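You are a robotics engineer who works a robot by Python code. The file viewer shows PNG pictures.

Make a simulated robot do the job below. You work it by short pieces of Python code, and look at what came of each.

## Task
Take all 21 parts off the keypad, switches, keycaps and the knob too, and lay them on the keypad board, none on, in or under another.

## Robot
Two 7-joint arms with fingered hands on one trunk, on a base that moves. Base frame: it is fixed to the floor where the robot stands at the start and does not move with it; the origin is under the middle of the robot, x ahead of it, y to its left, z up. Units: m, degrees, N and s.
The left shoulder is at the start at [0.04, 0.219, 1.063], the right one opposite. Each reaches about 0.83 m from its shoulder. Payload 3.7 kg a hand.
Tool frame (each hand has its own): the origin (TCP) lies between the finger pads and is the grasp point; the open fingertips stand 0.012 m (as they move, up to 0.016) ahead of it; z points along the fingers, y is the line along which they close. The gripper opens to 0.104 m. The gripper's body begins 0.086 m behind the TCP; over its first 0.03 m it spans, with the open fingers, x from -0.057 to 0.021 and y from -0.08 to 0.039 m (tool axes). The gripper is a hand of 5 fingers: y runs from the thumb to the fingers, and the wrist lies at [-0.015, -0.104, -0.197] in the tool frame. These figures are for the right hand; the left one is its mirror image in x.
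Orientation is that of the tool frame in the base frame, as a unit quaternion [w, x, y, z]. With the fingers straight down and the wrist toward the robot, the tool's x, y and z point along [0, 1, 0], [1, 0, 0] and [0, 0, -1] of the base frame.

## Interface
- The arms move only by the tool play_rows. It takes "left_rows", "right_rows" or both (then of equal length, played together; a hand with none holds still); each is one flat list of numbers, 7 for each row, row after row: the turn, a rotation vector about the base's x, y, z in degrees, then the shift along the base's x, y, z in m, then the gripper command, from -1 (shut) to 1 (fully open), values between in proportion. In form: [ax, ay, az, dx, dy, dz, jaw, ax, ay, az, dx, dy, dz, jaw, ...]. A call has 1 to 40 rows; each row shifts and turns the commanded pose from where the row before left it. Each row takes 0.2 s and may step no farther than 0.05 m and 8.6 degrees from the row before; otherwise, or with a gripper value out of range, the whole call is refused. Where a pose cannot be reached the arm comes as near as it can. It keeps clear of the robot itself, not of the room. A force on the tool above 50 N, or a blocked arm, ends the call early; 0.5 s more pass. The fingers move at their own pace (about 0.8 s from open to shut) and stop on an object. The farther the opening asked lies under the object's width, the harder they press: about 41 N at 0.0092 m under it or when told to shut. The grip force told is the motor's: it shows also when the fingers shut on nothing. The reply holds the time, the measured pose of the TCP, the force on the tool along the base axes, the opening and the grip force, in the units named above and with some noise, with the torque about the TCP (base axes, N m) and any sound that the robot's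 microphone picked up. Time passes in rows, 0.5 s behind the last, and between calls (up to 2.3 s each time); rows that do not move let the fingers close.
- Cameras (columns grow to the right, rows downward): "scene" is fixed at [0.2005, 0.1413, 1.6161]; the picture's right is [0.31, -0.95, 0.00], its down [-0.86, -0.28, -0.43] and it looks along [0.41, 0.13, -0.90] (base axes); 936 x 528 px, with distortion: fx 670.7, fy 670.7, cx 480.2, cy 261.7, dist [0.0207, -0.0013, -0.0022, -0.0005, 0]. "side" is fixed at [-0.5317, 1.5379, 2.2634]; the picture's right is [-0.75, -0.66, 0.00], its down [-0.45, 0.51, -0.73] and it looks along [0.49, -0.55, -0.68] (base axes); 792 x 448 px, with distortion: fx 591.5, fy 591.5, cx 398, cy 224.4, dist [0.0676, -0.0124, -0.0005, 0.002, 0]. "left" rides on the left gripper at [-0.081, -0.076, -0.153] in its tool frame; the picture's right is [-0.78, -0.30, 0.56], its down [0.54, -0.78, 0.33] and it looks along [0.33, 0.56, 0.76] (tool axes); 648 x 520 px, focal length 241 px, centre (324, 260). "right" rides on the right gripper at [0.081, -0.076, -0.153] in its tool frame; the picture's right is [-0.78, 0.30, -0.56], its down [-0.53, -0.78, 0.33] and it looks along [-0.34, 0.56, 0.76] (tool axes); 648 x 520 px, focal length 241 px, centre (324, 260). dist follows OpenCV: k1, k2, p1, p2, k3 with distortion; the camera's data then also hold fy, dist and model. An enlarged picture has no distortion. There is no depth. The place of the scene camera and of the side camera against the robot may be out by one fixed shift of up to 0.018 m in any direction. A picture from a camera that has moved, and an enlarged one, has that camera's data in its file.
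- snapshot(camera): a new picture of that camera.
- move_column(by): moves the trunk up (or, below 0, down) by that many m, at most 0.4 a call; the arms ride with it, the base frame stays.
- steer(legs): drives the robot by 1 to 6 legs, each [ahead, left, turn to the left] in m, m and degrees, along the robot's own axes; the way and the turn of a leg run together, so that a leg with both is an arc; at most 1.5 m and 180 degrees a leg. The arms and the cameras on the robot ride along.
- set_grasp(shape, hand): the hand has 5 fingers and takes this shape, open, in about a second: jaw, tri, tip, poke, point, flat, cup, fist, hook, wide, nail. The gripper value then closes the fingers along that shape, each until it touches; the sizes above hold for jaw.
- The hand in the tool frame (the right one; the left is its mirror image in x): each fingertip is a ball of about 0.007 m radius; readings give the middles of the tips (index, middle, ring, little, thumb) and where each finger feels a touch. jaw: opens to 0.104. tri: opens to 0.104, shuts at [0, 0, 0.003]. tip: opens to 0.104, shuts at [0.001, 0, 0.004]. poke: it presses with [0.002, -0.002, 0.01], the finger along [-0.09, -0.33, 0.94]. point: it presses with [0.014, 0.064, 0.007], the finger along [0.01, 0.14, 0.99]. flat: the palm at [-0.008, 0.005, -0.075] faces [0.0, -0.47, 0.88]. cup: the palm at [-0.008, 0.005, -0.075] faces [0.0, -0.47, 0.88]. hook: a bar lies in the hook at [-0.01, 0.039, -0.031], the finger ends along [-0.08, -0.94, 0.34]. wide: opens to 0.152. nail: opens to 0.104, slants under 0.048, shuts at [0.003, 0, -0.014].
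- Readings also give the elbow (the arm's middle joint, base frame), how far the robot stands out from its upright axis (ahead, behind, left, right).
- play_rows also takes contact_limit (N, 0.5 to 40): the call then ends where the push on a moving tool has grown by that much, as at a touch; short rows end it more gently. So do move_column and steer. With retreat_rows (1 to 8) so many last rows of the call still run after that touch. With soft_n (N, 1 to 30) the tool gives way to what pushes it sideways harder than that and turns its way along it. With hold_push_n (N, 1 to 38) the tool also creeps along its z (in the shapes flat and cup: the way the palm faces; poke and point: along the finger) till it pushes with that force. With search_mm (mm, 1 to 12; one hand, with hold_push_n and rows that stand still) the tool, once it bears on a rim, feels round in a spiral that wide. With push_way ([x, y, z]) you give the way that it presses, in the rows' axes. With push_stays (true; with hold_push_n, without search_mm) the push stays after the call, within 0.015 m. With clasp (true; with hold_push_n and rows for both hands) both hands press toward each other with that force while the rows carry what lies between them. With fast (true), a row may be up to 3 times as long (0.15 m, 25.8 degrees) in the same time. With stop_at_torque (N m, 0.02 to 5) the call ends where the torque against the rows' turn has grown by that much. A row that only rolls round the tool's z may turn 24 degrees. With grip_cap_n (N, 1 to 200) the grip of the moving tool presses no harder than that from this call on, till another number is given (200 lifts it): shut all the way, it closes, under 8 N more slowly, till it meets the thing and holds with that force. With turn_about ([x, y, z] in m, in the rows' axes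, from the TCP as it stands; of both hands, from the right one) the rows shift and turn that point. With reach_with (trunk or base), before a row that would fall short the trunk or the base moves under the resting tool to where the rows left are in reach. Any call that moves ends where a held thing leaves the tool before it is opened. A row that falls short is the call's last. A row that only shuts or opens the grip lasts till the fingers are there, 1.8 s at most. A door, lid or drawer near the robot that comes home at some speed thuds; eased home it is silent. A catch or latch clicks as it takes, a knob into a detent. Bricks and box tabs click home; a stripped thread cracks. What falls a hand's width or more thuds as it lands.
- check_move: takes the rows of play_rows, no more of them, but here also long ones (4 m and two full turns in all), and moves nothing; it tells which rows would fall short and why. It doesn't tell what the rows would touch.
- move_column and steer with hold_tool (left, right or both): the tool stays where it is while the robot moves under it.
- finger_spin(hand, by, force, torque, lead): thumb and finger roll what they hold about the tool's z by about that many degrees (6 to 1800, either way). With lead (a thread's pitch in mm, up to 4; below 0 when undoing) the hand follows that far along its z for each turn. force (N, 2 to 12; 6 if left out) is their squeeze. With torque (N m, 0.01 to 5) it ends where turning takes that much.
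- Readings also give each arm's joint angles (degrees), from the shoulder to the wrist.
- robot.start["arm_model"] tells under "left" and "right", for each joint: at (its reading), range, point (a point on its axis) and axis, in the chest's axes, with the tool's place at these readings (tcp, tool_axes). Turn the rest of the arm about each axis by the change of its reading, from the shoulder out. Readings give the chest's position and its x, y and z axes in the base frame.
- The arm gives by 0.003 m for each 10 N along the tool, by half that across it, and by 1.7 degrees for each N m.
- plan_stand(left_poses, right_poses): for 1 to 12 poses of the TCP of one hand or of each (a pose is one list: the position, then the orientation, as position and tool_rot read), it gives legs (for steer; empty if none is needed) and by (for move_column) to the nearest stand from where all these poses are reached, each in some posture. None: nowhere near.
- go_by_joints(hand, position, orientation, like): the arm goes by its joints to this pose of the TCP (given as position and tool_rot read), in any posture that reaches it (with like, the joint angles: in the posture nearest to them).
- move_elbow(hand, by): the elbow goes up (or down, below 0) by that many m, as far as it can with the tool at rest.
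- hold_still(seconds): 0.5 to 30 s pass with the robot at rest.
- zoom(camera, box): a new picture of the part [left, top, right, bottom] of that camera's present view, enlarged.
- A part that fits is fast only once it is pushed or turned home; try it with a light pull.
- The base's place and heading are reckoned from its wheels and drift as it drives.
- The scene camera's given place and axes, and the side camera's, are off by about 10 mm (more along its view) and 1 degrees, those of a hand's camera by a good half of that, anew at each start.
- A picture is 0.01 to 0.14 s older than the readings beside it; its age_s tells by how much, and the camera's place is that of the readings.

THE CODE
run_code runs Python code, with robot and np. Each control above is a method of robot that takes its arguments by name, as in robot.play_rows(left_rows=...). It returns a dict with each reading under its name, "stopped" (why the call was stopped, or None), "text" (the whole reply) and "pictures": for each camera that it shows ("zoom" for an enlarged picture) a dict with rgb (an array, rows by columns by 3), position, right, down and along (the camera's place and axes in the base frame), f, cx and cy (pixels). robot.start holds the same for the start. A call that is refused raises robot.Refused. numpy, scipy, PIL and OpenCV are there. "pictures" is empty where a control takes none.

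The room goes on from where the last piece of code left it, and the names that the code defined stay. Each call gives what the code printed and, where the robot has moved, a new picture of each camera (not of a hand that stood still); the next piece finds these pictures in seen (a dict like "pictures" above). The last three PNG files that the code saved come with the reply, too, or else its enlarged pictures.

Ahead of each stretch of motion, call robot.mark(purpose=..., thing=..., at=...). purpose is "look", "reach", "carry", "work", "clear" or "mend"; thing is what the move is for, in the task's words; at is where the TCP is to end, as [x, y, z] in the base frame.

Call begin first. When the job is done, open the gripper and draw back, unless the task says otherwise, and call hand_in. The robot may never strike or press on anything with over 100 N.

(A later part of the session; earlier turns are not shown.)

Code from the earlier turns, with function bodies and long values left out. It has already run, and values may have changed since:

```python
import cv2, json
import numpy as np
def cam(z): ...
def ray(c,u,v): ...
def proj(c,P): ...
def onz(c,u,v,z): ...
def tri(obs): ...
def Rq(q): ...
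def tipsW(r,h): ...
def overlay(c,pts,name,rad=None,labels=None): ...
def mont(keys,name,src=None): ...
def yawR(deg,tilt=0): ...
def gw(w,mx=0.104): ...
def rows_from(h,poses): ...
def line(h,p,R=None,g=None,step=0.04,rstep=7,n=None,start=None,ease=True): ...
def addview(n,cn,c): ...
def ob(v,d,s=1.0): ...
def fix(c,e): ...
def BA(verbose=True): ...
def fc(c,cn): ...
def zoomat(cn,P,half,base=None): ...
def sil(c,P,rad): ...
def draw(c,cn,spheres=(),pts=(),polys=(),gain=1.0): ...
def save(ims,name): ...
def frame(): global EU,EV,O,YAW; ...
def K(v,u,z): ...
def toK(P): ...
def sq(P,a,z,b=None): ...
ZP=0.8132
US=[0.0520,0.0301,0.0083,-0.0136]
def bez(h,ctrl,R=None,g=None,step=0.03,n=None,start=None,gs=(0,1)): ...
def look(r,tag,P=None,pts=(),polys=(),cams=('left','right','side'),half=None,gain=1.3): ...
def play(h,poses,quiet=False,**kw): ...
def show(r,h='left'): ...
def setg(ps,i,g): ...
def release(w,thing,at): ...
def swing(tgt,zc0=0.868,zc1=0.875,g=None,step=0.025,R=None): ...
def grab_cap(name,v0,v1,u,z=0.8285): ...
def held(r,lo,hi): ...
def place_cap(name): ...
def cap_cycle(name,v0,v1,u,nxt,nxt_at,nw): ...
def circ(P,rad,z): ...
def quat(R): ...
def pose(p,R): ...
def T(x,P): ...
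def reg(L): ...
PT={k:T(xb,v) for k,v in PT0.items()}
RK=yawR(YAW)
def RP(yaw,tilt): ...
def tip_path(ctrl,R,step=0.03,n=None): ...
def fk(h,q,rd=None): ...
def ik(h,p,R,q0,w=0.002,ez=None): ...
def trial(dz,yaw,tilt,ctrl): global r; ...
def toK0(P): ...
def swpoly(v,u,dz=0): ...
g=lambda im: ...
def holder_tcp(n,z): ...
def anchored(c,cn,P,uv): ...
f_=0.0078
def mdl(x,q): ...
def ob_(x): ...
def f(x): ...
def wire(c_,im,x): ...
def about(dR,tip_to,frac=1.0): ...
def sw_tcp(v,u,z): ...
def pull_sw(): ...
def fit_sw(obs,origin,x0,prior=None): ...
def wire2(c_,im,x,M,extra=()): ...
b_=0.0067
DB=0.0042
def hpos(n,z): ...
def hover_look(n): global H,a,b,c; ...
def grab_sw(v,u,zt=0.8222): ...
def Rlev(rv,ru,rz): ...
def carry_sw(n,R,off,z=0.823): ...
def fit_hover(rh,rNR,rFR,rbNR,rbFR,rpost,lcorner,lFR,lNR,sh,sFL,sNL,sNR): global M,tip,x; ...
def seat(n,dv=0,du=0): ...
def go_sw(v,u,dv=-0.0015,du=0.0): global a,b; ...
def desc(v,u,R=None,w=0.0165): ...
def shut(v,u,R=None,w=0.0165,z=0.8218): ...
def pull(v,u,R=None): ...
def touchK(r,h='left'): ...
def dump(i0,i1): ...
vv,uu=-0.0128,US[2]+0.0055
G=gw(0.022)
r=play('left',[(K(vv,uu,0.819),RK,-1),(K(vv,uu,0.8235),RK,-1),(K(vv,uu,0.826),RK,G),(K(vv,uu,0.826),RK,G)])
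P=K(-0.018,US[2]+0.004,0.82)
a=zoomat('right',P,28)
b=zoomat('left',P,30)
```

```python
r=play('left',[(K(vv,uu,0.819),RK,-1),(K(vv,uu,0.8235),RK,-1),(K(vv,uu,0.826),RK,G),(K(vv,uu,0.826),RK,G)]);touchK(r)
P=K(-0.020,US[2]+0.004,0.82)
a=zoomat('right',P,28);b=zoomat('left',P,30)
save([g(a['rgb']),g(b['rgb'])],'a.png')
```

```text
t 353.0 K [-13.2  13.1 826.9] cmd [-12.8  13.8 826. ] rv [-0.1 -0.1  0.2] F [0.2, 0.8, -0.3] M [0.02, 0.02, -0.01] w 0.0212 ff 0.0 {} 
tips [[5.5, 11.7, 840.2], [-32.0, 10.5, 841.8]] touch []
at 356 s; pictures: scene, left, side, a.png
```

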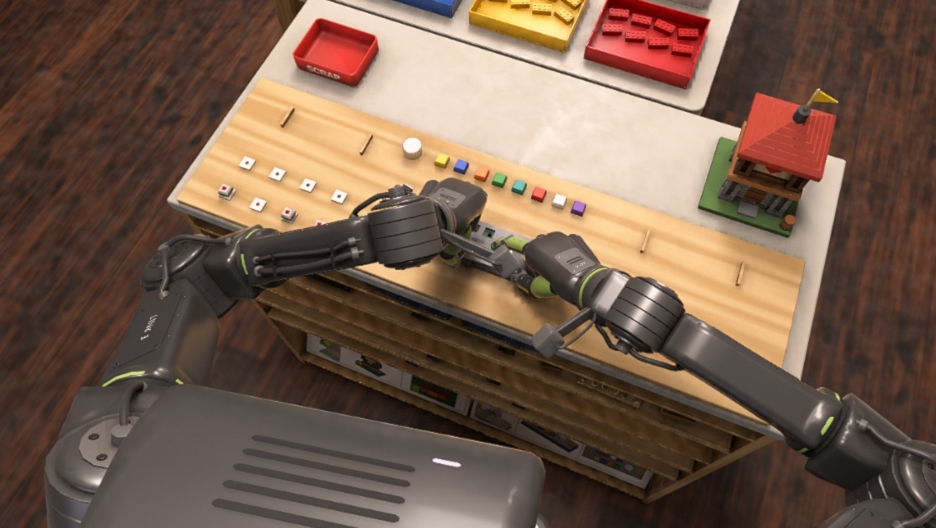

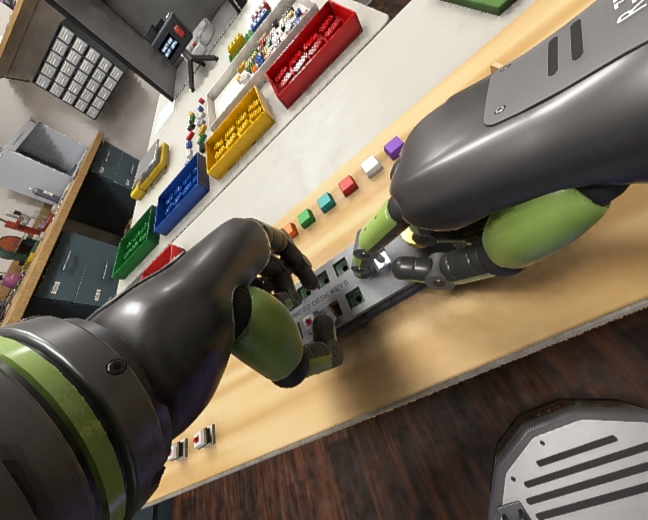

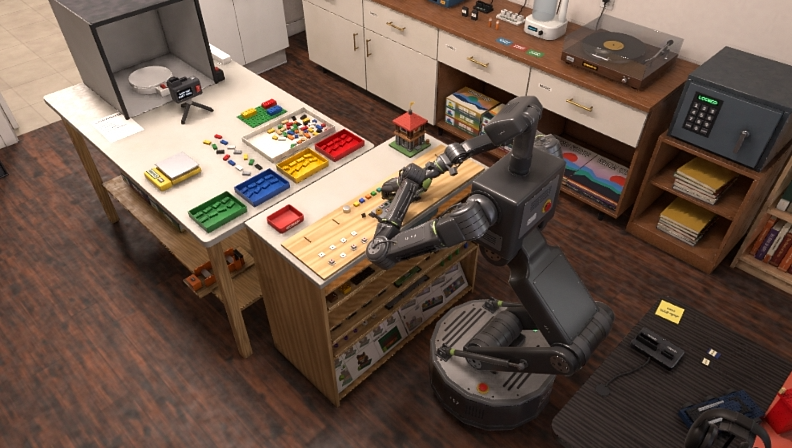

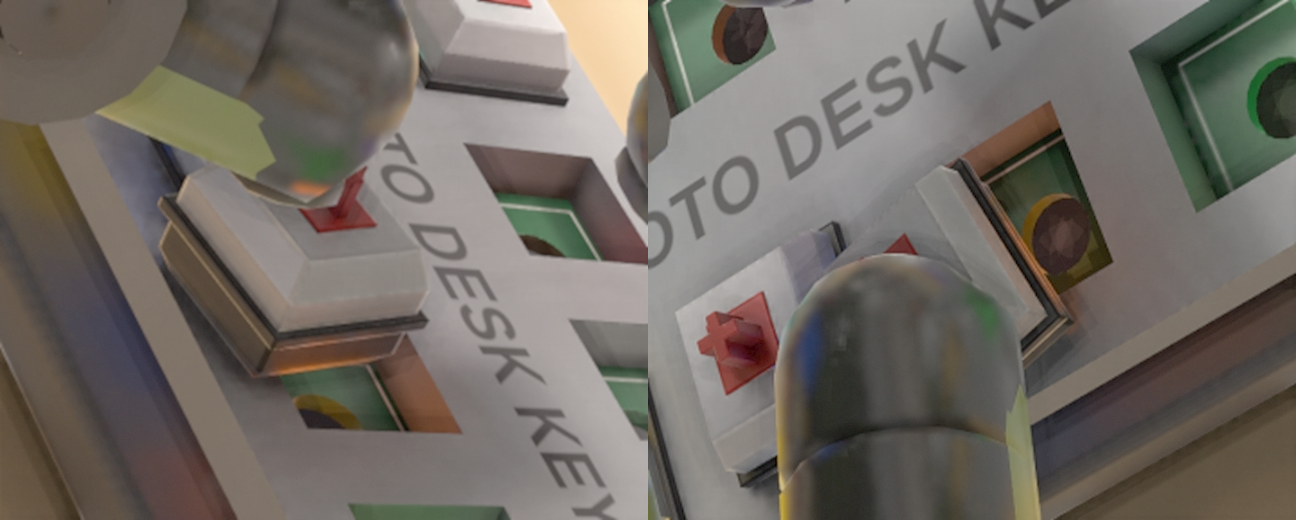

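```python
Hc=K(-0.016,US[2],ZP)
cr=anchored(a,'right',Hc+EV*0.007-EU*0.007,(461,433));cl=anchored(b,'left',Hc-EV*0.007-EU*0.007,(1112-648,262))
obs=[(cr,(-f_,f_,0),(159,206),2),(cr,(-f_,-f_,0),(275,343),2),(cr,(f_,-f_,0),(426,324),2),(cr,(-b_,-b_,-DB),(255,375),3),(cr,(b_,-b_,-DB),(393,353),3),(cr,(-b_,b_,-DB),(160,248),4),
(cl,(f_,-f_,0.0008),(960-648,160),3),(cl,(-f_,-f_,0.0008),(1061-648,317),3)]
x,tip,M=fit_sw(obs,Hc,[0,0,0.005,0,0,0],prior=30)
ex=[sq(Hc,0.014,ZP)]
save([wire2(cr,a['rgb'],x,M,ex),wire2(cl,b['rgb'],x,M,ex)],'a.png')
print('stem top',toK(M(x,np.array([0,0,0.0102])))*1000,'post',toK(tip)*1000)
# where the left camera puts the hole, and the fingertips, in the same picture
cl0=fc(b,'left')
print('hole NR by left cam',toK(onz(cl0,1112-648,262,ZP))*1000,'FR',toK(onz(cl0,1052-648,101,ZP))*1000)
```

```text
centre [-5.6406  4.4536  5.8461] rot [-1.5768  0.2832 12.4049] post [-5.6555  4.2393 -1.8509] res [-0.8 -2.3 -0.3  0.3  1.3 -0.2  0.7  0.1 -1.4  1.3 -0.4  1.6 -0.3 -1.8 -0.   0.1]
stem top [-21.6208  13.0375 829.2422] post [-21.6555  12.5393 811.3491]
hole NR by left cam [-21.841    5.2337 813.2   ] FR [ -7.9022   5.0777 813.2   ]
at 356 s; pictures: a.png
```

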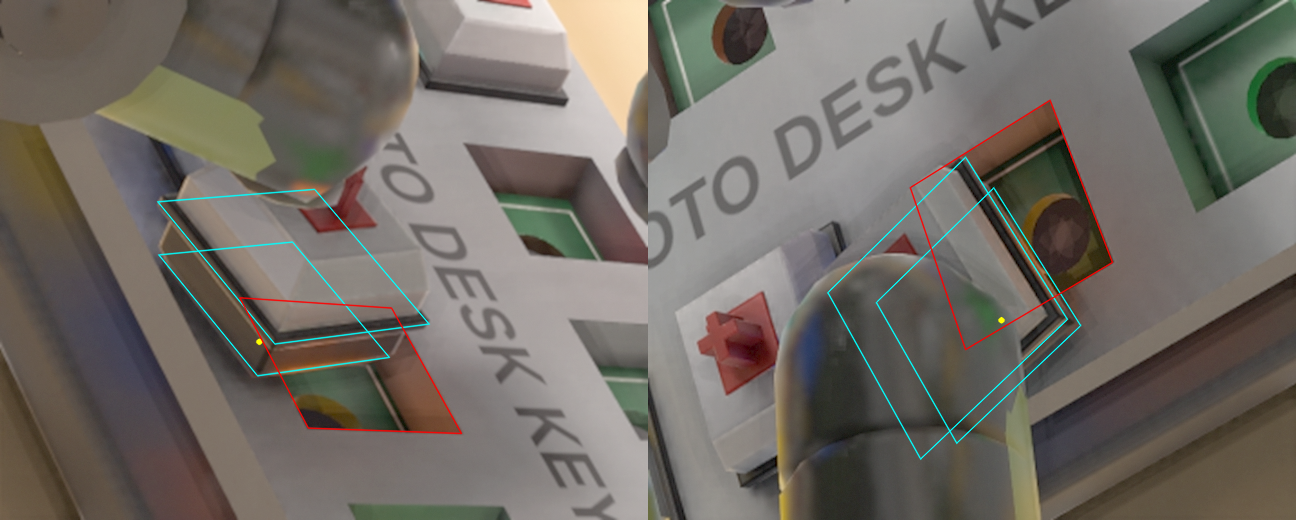

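```python
RY=Rlev(0,0,9)
vv,uu=-0.0193,0.0205
G=gw(0.022)
robot.mark(purpose='reach',thing='switch',at=list(K(vv,uu,0.806)))
ps=[(K(-0.016,0.017,0.825),Rlev(0,0,4),G),(K(vv,uu,0.821),RY,G),(K(vv,uu,0.816),RY,G)]
t=robot.check_move(left_rows=rows_from('left',ps+[(K(vv,uu,0.805),RY,G)]))['text'].split('\n')[0];assert 'every row' in t,t
r=play('left',ps);touchK(r)
r=play('left',[(K(vv,uu,z),RY,G) for z in (0.812,0.809,0.807,0.8055)],contact_limit=2.5);touchK(r)
a=zoomat('right',P,32,base=r['pictures'].get('right'));b=zoomat('left',P,34,base=r['pictures'].get('left'))
save([g(a['rgb']),g(b['rgb'])],'a.png')
```

```text
t 357.9 K [-20.1  19.8 816.3] cmd [-19.3  20.5 816. ] rv [-0.  -0.2  8.9] F [-0.1, -0.3, 0.5] M [-0.03, -0.01, 0.01] w 0.0213 ff 0.0 {} 
tips [[-1.4, 21.2, 829.7], [-38.3, 14.5, 831.1]] touch []
t 359.4 K [-19.4  19.9 805.6] cmd [-19.3  20.5 805.5] rv [-0.  -0.2  8.9] F [-1.0, -0.2, 1.0] M [-0.01, -0.03, 0.01] w 0.0215 ff 0.0 {} 
tips [[-0.5, 20.6, 820.1], [-37.6, 14.5, 820.4]] touch []
at 362 s; pictures: scene, left, side, a.png
```

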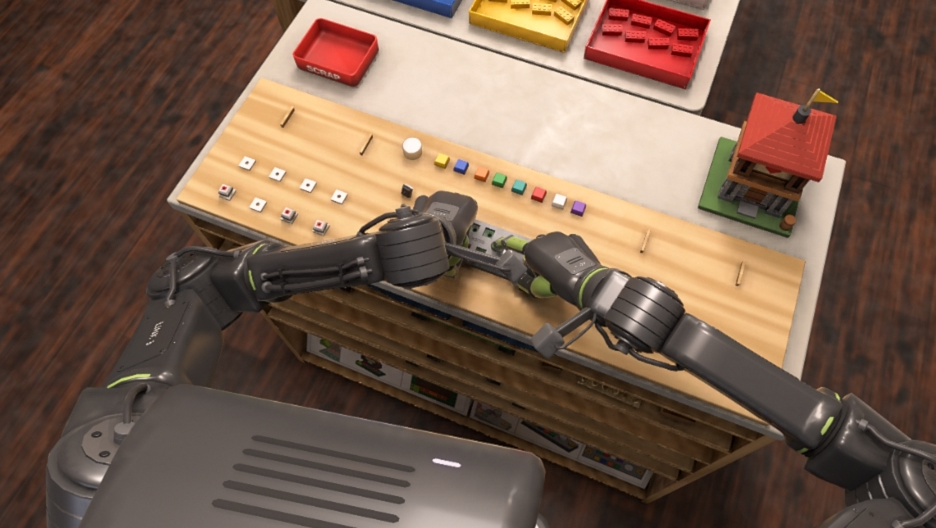

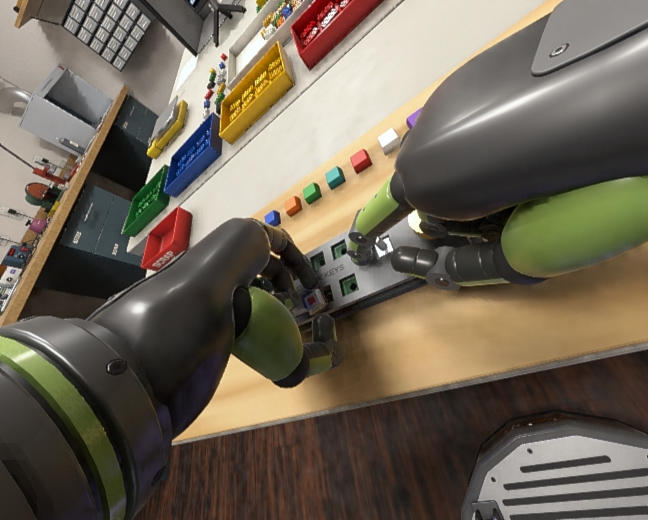

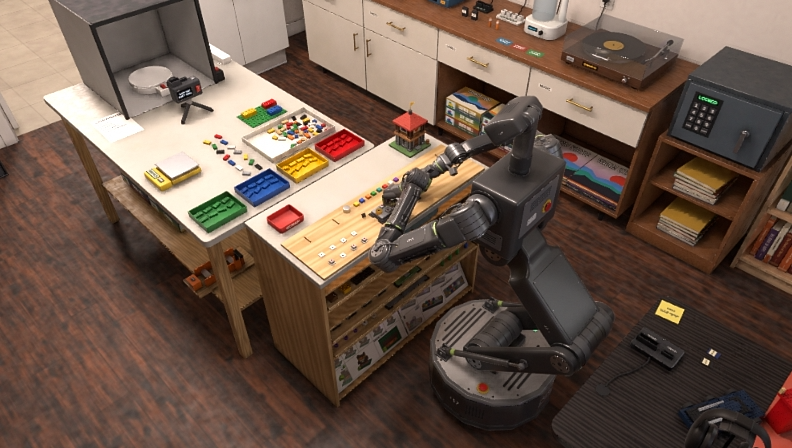

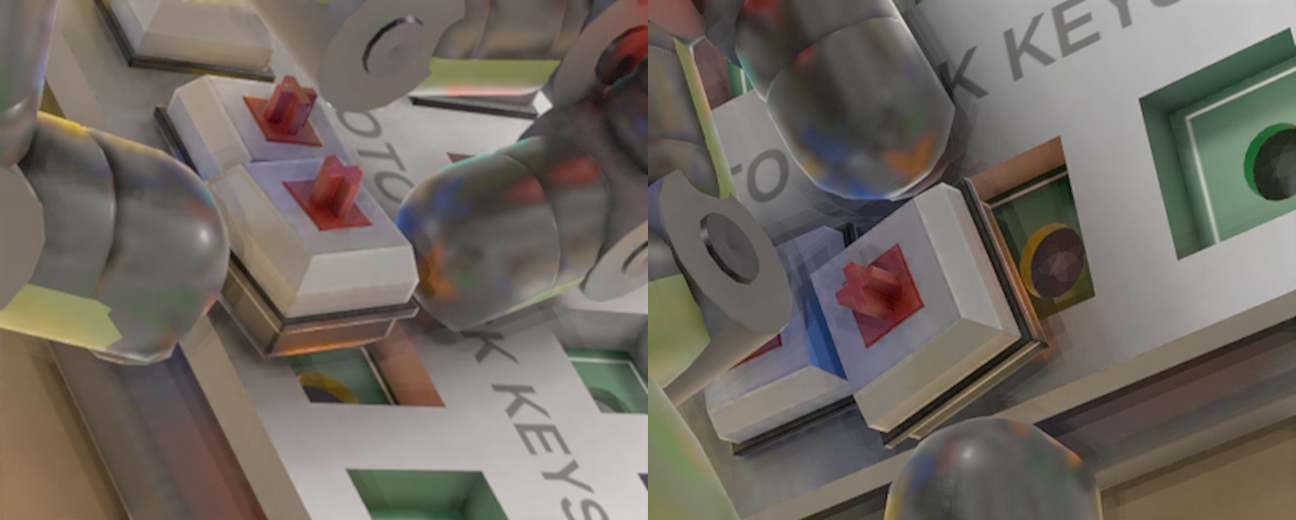

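```python
z=0.8068
W9=gw(0.009)
r=play('left',[(K(vv,uu,z),RY,gw(0.017)),(K(vv,uu,z),RY,W9),(K(vv,uu,z),RY,W9),(K(vv,uu,z),RY,W9)],grip_cap_n=6);touchK(r)
a=zoomat('right',P,32,base=r['pictures'].get('right'))
save([g(a['rgb'])],'a.png')
```

```text
t 367.5 K [-18.8  20.5 808.4] cmd [-19.3  20.5 806.8] rv [-0.  -0.2  8.9] F [1.2, 1.8, 2.2] M [-0.04, 0.01, -0.02] w 0.0064 ff 1.0 {} 
tips [[-8.7, 18.2, 821.5], [-28.8, 15.6, 824.9]] touch []
at 369 s; pictures: scene, left, side, a.png
```

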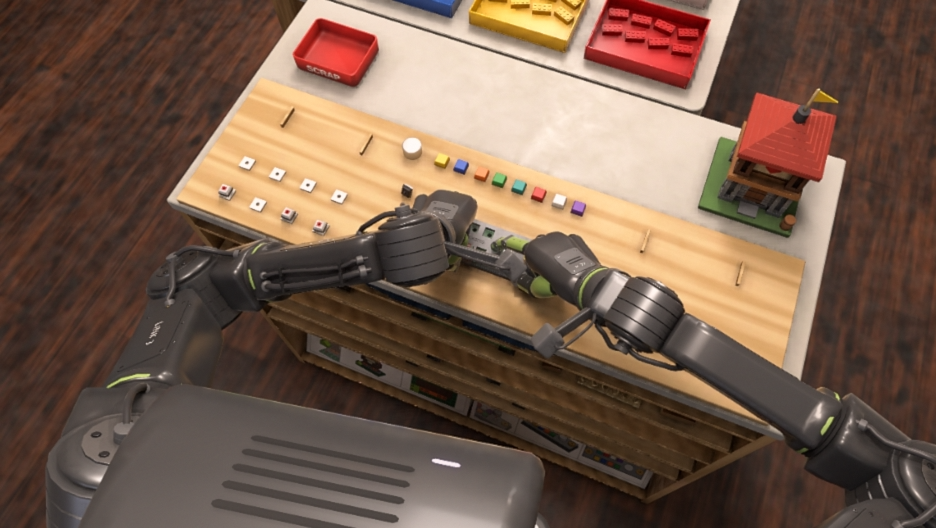

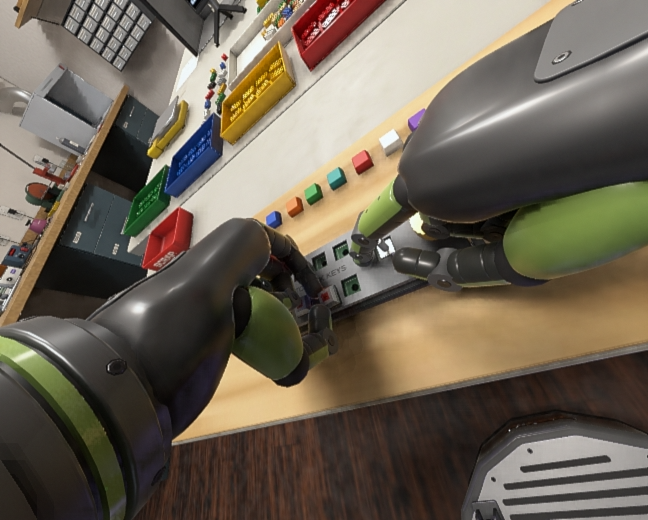

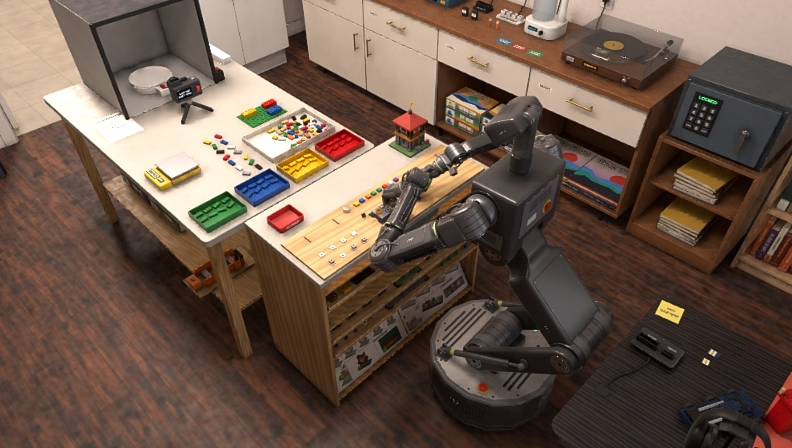

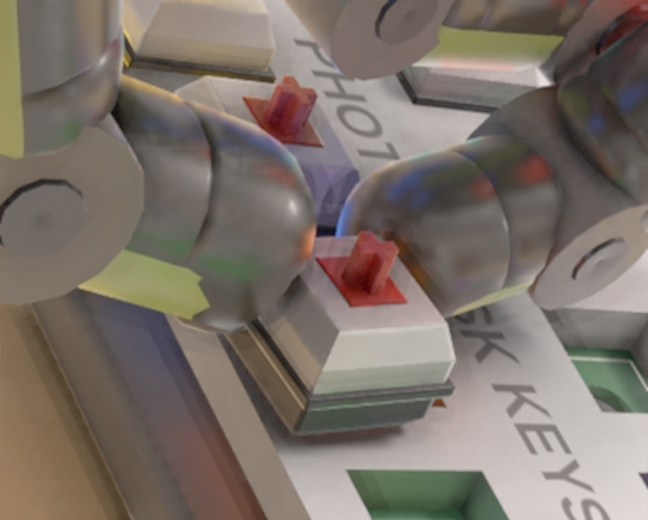

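```python
robot.mark(purpose='mend',thing='switch',at=list(K(-0.019,0.010,0.807)))
G=gw(0.023)
r=play('left',[(K(vv,uu,0.808),RY,G),(K(vv,uu,0.809),RY,G)]);touchK(r)
P=K(-0.019,US[2]-0.002,0.82)
a=zoomat('right',P,30,base=r['pictures'].get('right'));b=zoomat('left',P,30,base=r['pictures'].get('left'))
save([g(a['rgb']),g(b['rgb'])],'a.png')
```

```text
t 371.0 K [-18.9  18.5 809.5] cmd [-19.3  20.5 809. ] rv [-0.  -0.2  8.9] F [0.3, 0.3, -0.5] M [-0.01, 0.03, -0.01] w 0.0224 ff 0.2 {} 
tips [[1.1, 18.7, 823.7], [-37.2, 13.2, 824.2]] touch []
at 374 s; pictures: scene, left, side, a.png
```

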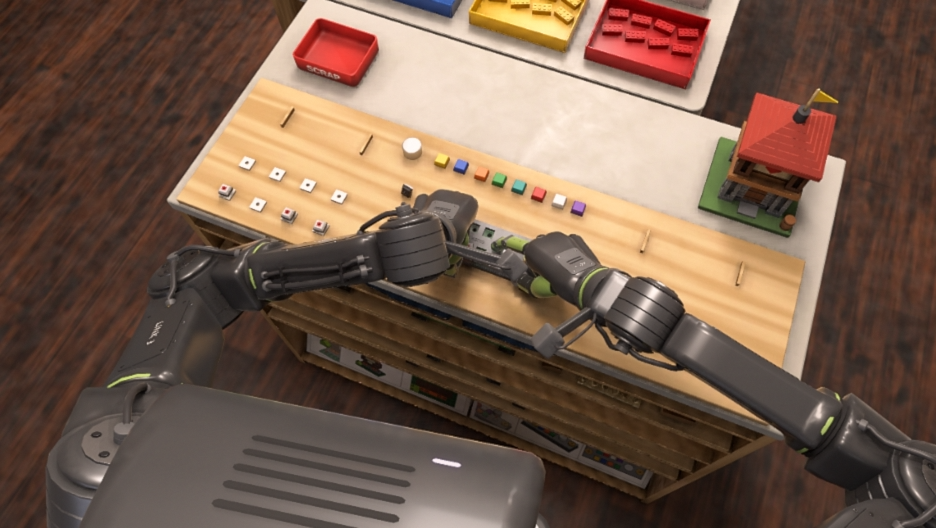

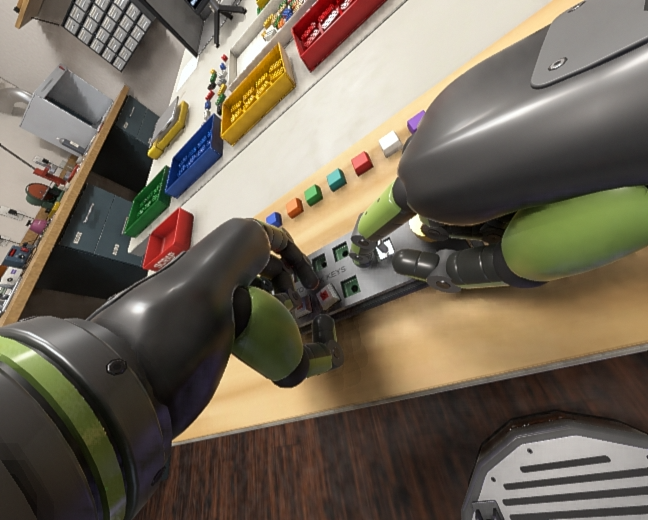

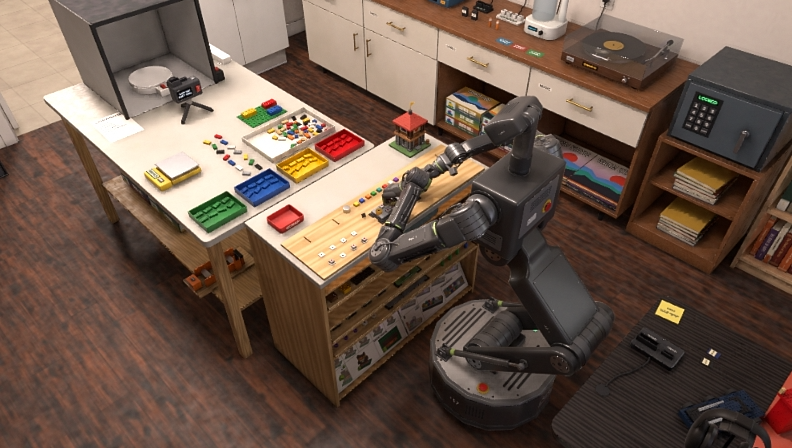

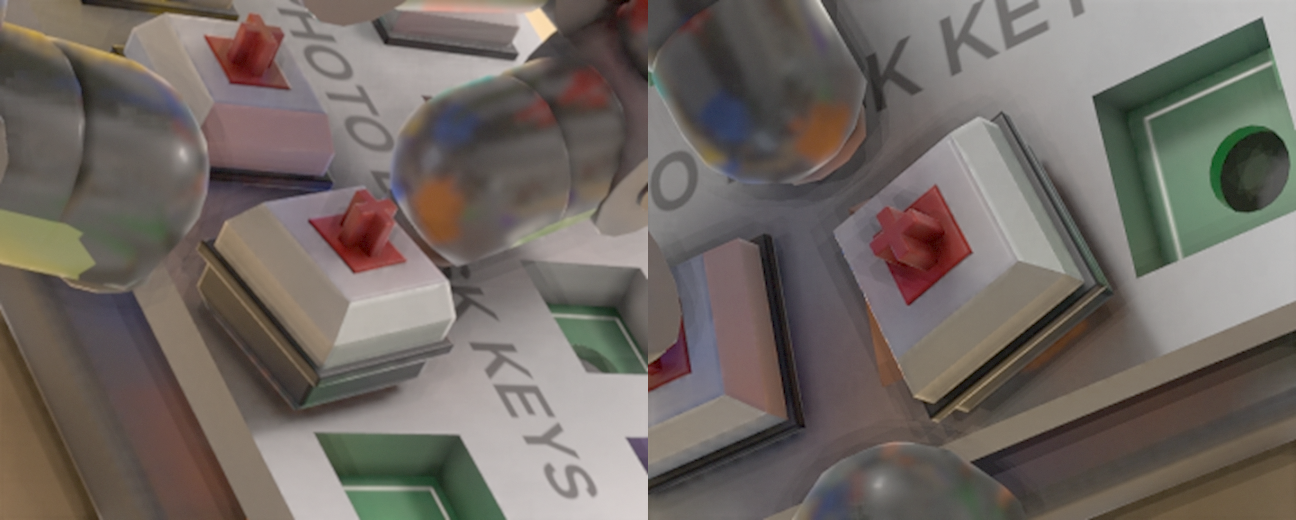

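```python
H3=K(-0.016,US[3],ZP)
cr=anchored(a,'right',H3+EV*0.007+EU*0.007,(461,436));cl=anchored(b,'left',H3-EV*0.007+EU*0.007,(1138-648,277))
obs=[(cr,(-f_,f_,0),(198,250),2),(cr,(-f_,-f_,0),(317,378),2),(cr,(f_,-f_,0),(452,347),2),(cr,(-b_,-b_,-DB),(299,408),3),(cr,(b_,-b_,-DB),(420,378),3),(cr,(-b_,b_,-DB),(199,290),4),
(cl,(f_,-f_,0.0008),(1000-648,115),2),(cl,(-f_,-f_,0.0008),(1098-648,288),2),(cl,(-f_,f_,0.0008),(929-648,415),2)]
x,tip,M=fit_sw(obs,Hc,[0,0,0.005,0,0,0.3],prior=30)
ex=[sq(Hc,0.014,ZP),sq(H3,0.014,ZP)]
save([wire2(cr,a['rgb'],x,M,ex),wire2(cl,b['rgb'],x,M,ex)],'a.png')
cl0=fc(b,'left')
print('hole3 NL by left cam',toK(onz(cl0,1138-648,277,ZP))*1000,'FL',toK(onz(cl0,1093-648,96,ZP))*1000)
zf=ZP+0.0058
for nm,uv in [('flFR',(1000,115)),('flNR',(1098,288)),('flNL',(929,415))]: print(nm,toK(onz(cl0,uv[0]-648,uv[1],zf))*1000)
for nm,uv in [('topFR',(948,135)),('topNR',(1020,260)),('topNL',(893,358)),('topFL',(833,230))]: print(nm,toK(onz(cl0,uv[0]-648,uv[1],ZP+0.0108))*1000)
```

```text
centre [-4.1509 -5.3476  5.5118] rot [-1.9936 -0.2934 15.7735] post [-4.0754 -5.6067 -2.1835] res [-0.3 -1.5  1.   1.4  1.5  0.5  0.6  0.3 -0.9  0.6 -0.2  1.3 -0.4 -1.6 -0.5  1.2 -0.3  7.4]
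hole3 NL by left cam [-21.5622  -2.1631 813.2   ] FL [ -7.4366  -2.0635 813.2   ]
flFR [ -8.7202   2.5528 819.    ]
flNR [-23.6455  -1.8855 819.    ]
flNL [-27.332  12.914 819.   ]
topFR [-11.0712   4.1831 824.    ]
topNR [-21.7983   0.7544 824.    ]
topNL [-24.6227  11.8373 824.    ]
topFL [-13.9908  14.7614 824.    ]
at 374 s; pictures: a.png
```

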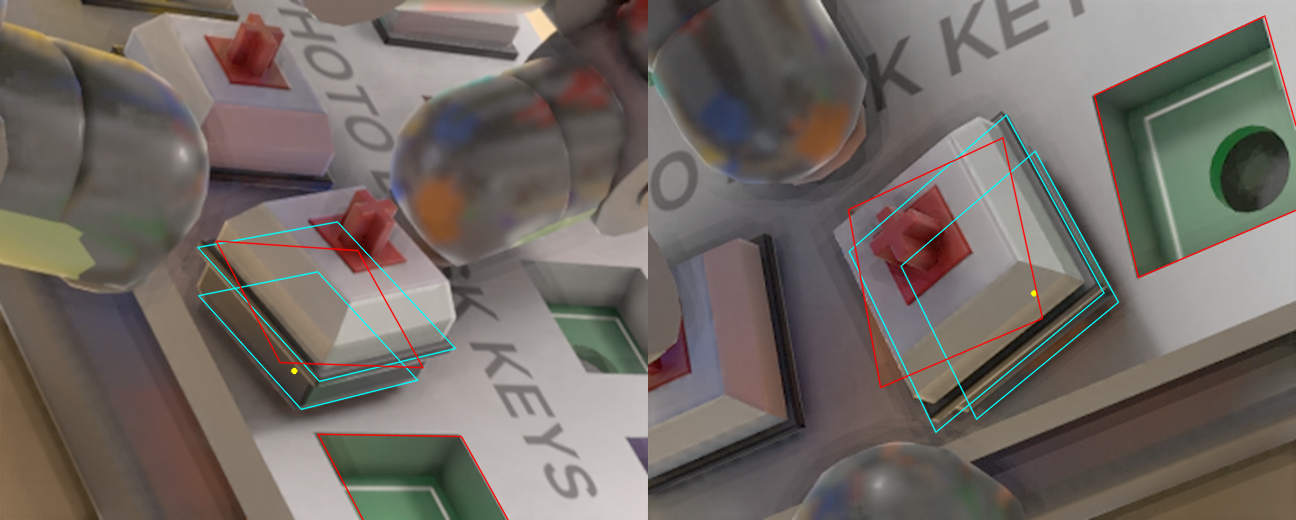

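```python
P=K(-0.018,0.014,0.822)
b=zoomat('left',P,48,base=r['pictures'].get('left'))
t=tipsW(r,'left');sp=[(t[0],0.0072),(t[4],0.0082)]
im=draw(b,'left',sp,[],[],1.8)
save([cv2.resize(im,None,fx=1.6,fy=1.6,interpolation=cv2.INTER_CUBIC)],'a.png')
```

```text
at 377 s; pictures: a.png
```

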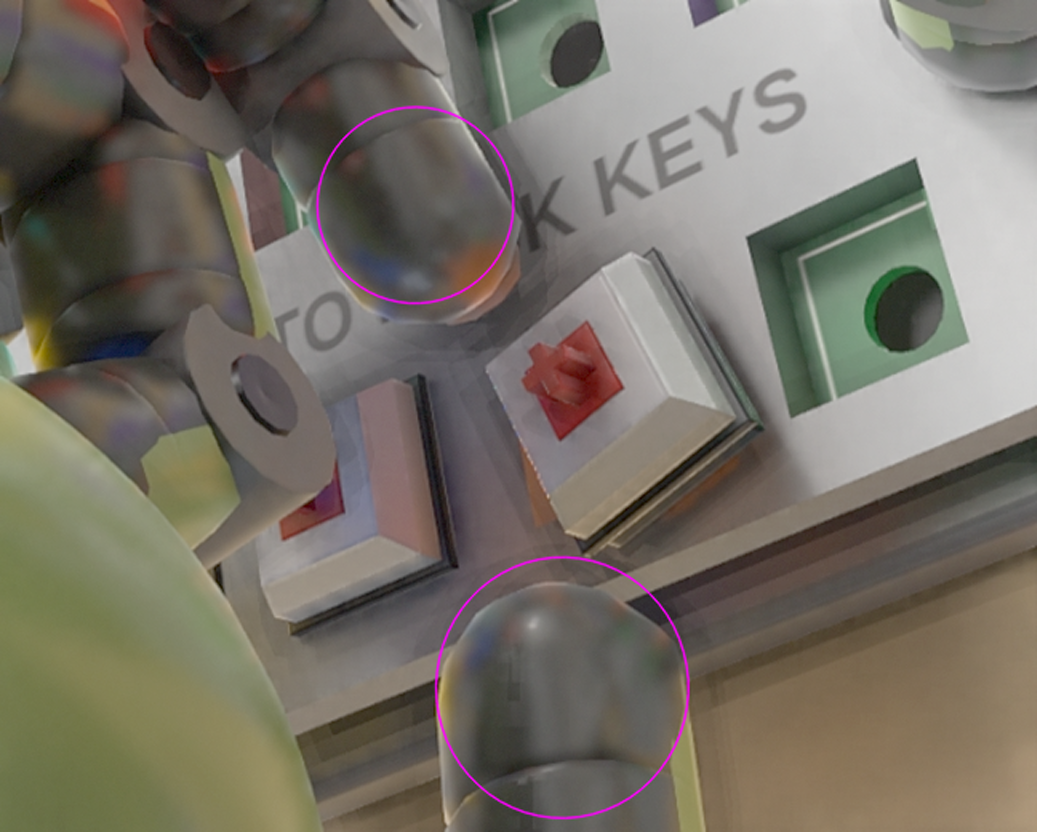

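```python
RY=Rlev(0,0,13)
vv,uu=-0.0172,0.0113
robot.mark(purpose='reach',thing='switch',at=list(K(vv,uu,0.8065)))
ps=[(K(-0.0185,0.016,0.809),Rlev(0,0,11),G),(K(vv,uu,0.808),RY,G),(K(vv,uu,0.8063),RY,G)]
t=robot.check_move(left_rows=rows_from('left',ps))['text'].split('\n')[0];assert 'every row' in t,t
r=play('left',ps);touchK(r)
P=K(-0.018,0.008,0.821)
a=zoomat('right',P,32,base=r['pictures'].get('right'));b=zoomat('left',P,36,base=r['pictures'].get('left'))
save([g(a['rgb']),g(b['rgb'])],'a.png')
```

```text
t 379.0 K [-15.4  10.5 805.5] cmd [-17.2  11.3 806.3] rv [ 0.1 -0.2 12.9] F [0.1, 0.2, 0.0] M [-0.02, -0.01, 0.01] w 0.0232 ff 0.0 {} 
tips [[4.5, 12.1, 819.7], [-33.0, 2.8, 820.1]] touch []
at 382 s; pictures: scene, left, side, a.png
```

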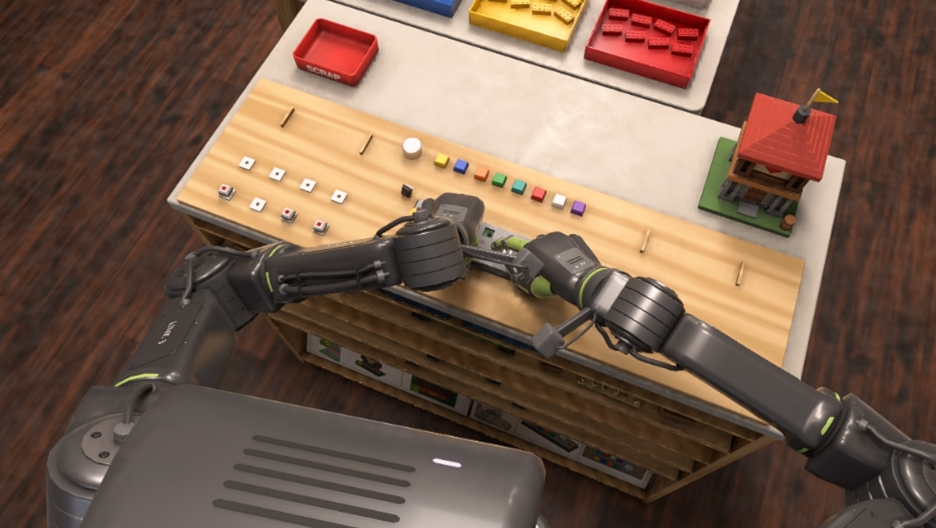

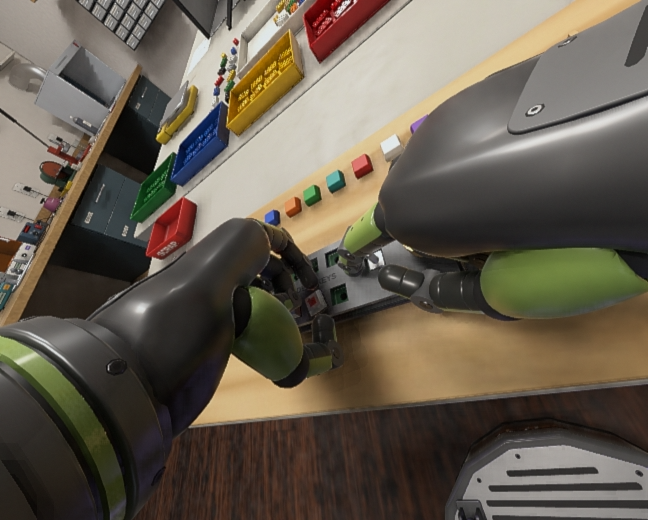

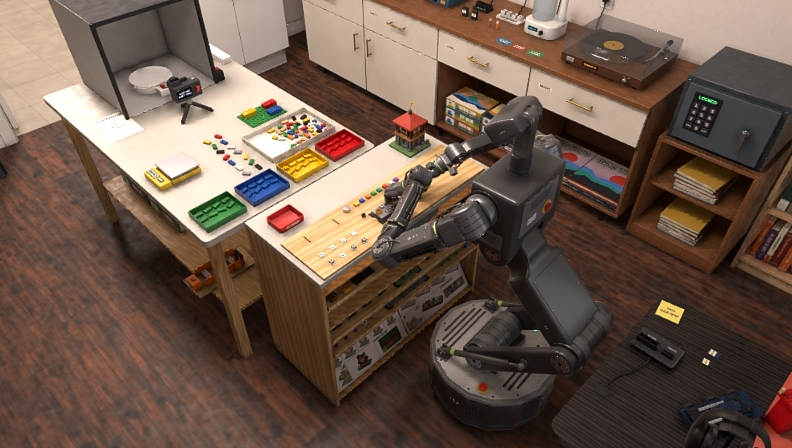

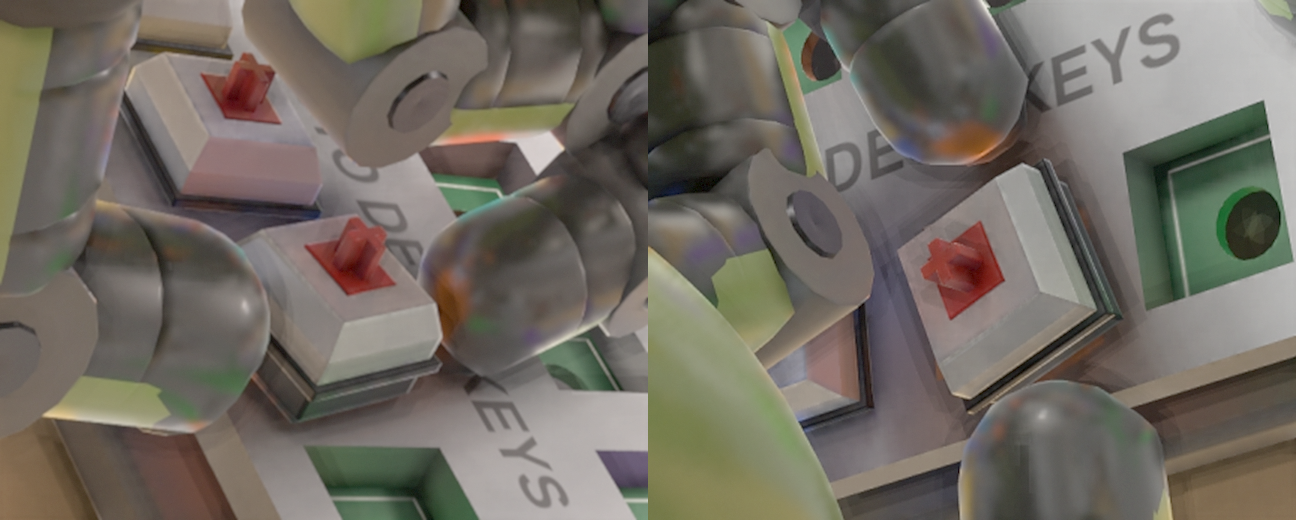

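```python
vv,uu=-0.0178,0.0117;z=0.8068
r=play('left',[(K(vv,uu,z),RY,gw(0.018))]+[(K(vv,uu,z),RY,-1)]*3,grip_cap_n=1.2);touchK(r)
a=zoomat('right',P,32,base=r['pictures'].get('right'));b=zoomat('left',P,36,base=r['pictures'].get('left'))
save([g(a['rgb']),g(b['rgb'])],'a.png')
```

```text
t 386.9 K [-17.1  10.7 807.6] cmd [-17.8  11.7 806.8] rv [-0.  -0.2 12.8] F [-0.7, -0.2, 0.9] M [0.0, 0.02, -0.03] w 0.0056 ff 0.7 {'left_touch': [[-0.0022, 0.0047, -0.0129], None, None, None, [-0.0031, -0.0088, -0.0149]]} 
tips [[-8.0, 8.4, 821.0], [-29.5, 6.4, 822.6]] touch [(0, [-12.0, 9.6, 820.5]), (4, [-25.0, 5.7, 822.5])]
at 387 s; pictures: scene, right, left, side, a.png
```

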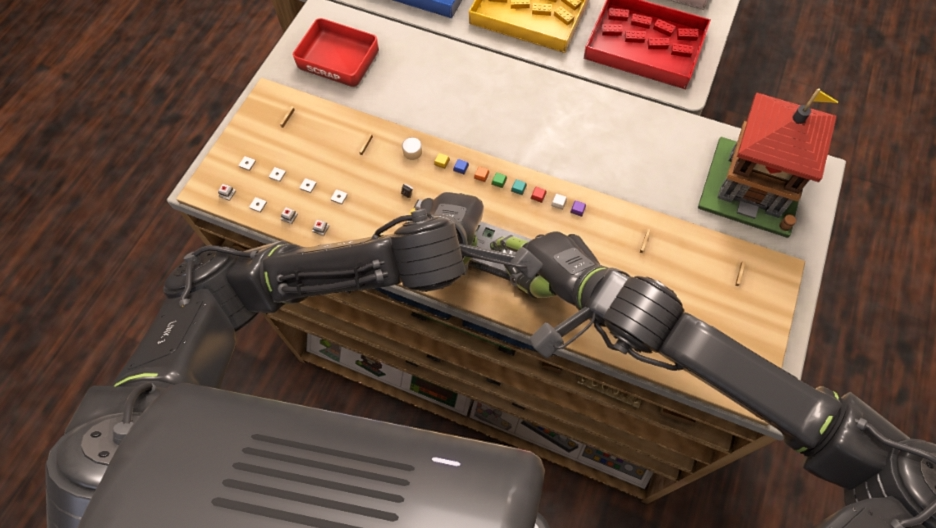

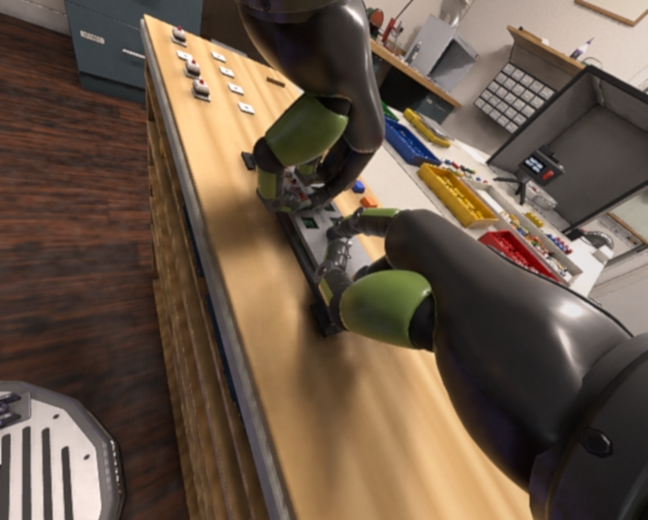

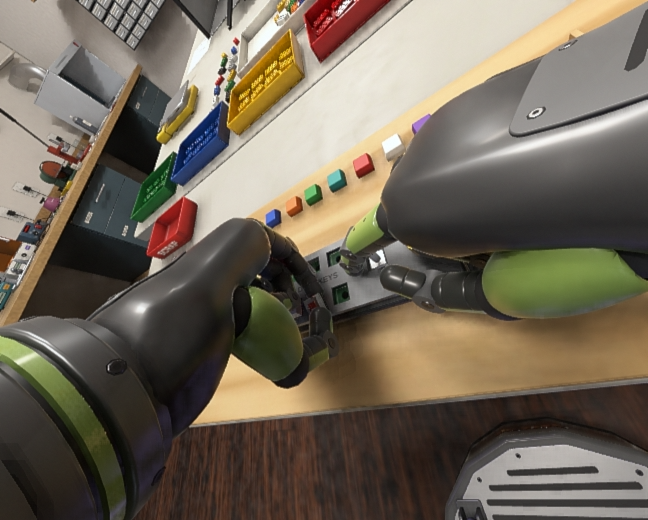

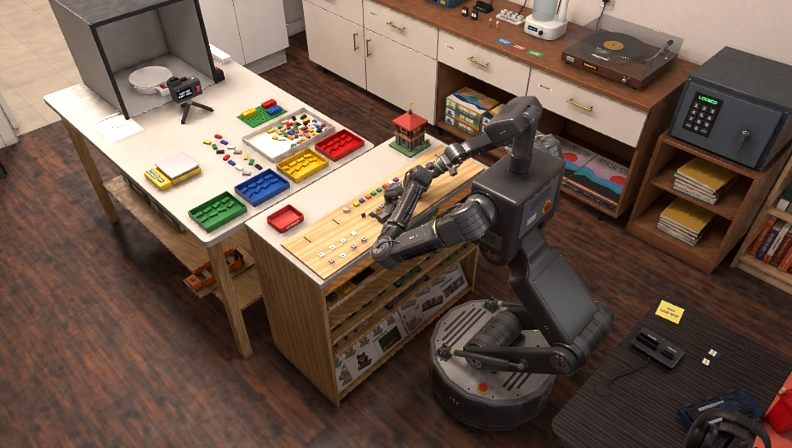

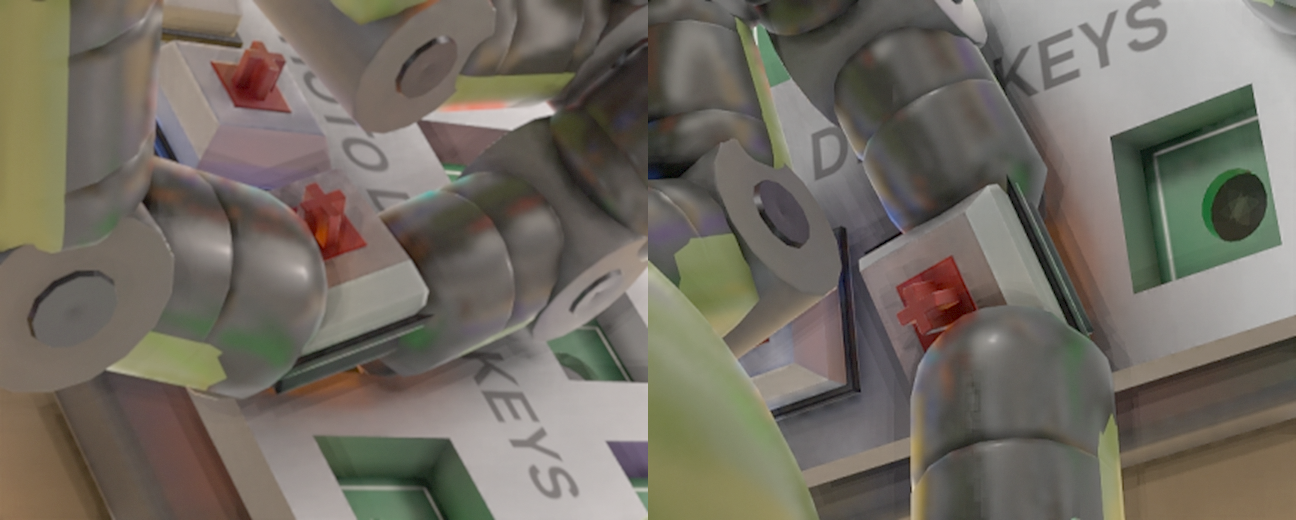

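```python
robot.mark(purpose='carry',thing='switch',at=list(PT['HN1']))
r=play('left',[(K(vv,uu,z),RY,-1) for z in (0.8085,0.811,0.815,0.820)],grip_cap_n=2);touchK(r)
P=K(-0.018,0.008,0.828)
a=zoomat('right',P,34,base=r['pictures'].get('right'));b=zoomat('left',P,40,base=r['pictures'].get('left'))
save([g(a['rgb']),g(b['rgb'])],'a.png')
```

```text
t 388.2 K [-18.4  10.4 820.3] cmd [-17.8  11.7 820. ] rv [ 0.1 -0.2 12.8] F [0.4, 0.0, -0.8] M [0.01, -0.04, 0.01] w 0.0043 ff 2.6 {'left_touch': [[-0.003, 0.0056, -0.0129], None, None, None, [-0.0026, -0.009, -0.0143]]} 
tips [[-9.3, 8.1, 833.7], [-30.8, 6.1, 835.2]] touch [(0, [-12.3, 8.7, 833.2]), (4, [-26.6, 5.9, 834.6])]
at 388 s; pictures: scene, left, side, a.png
```

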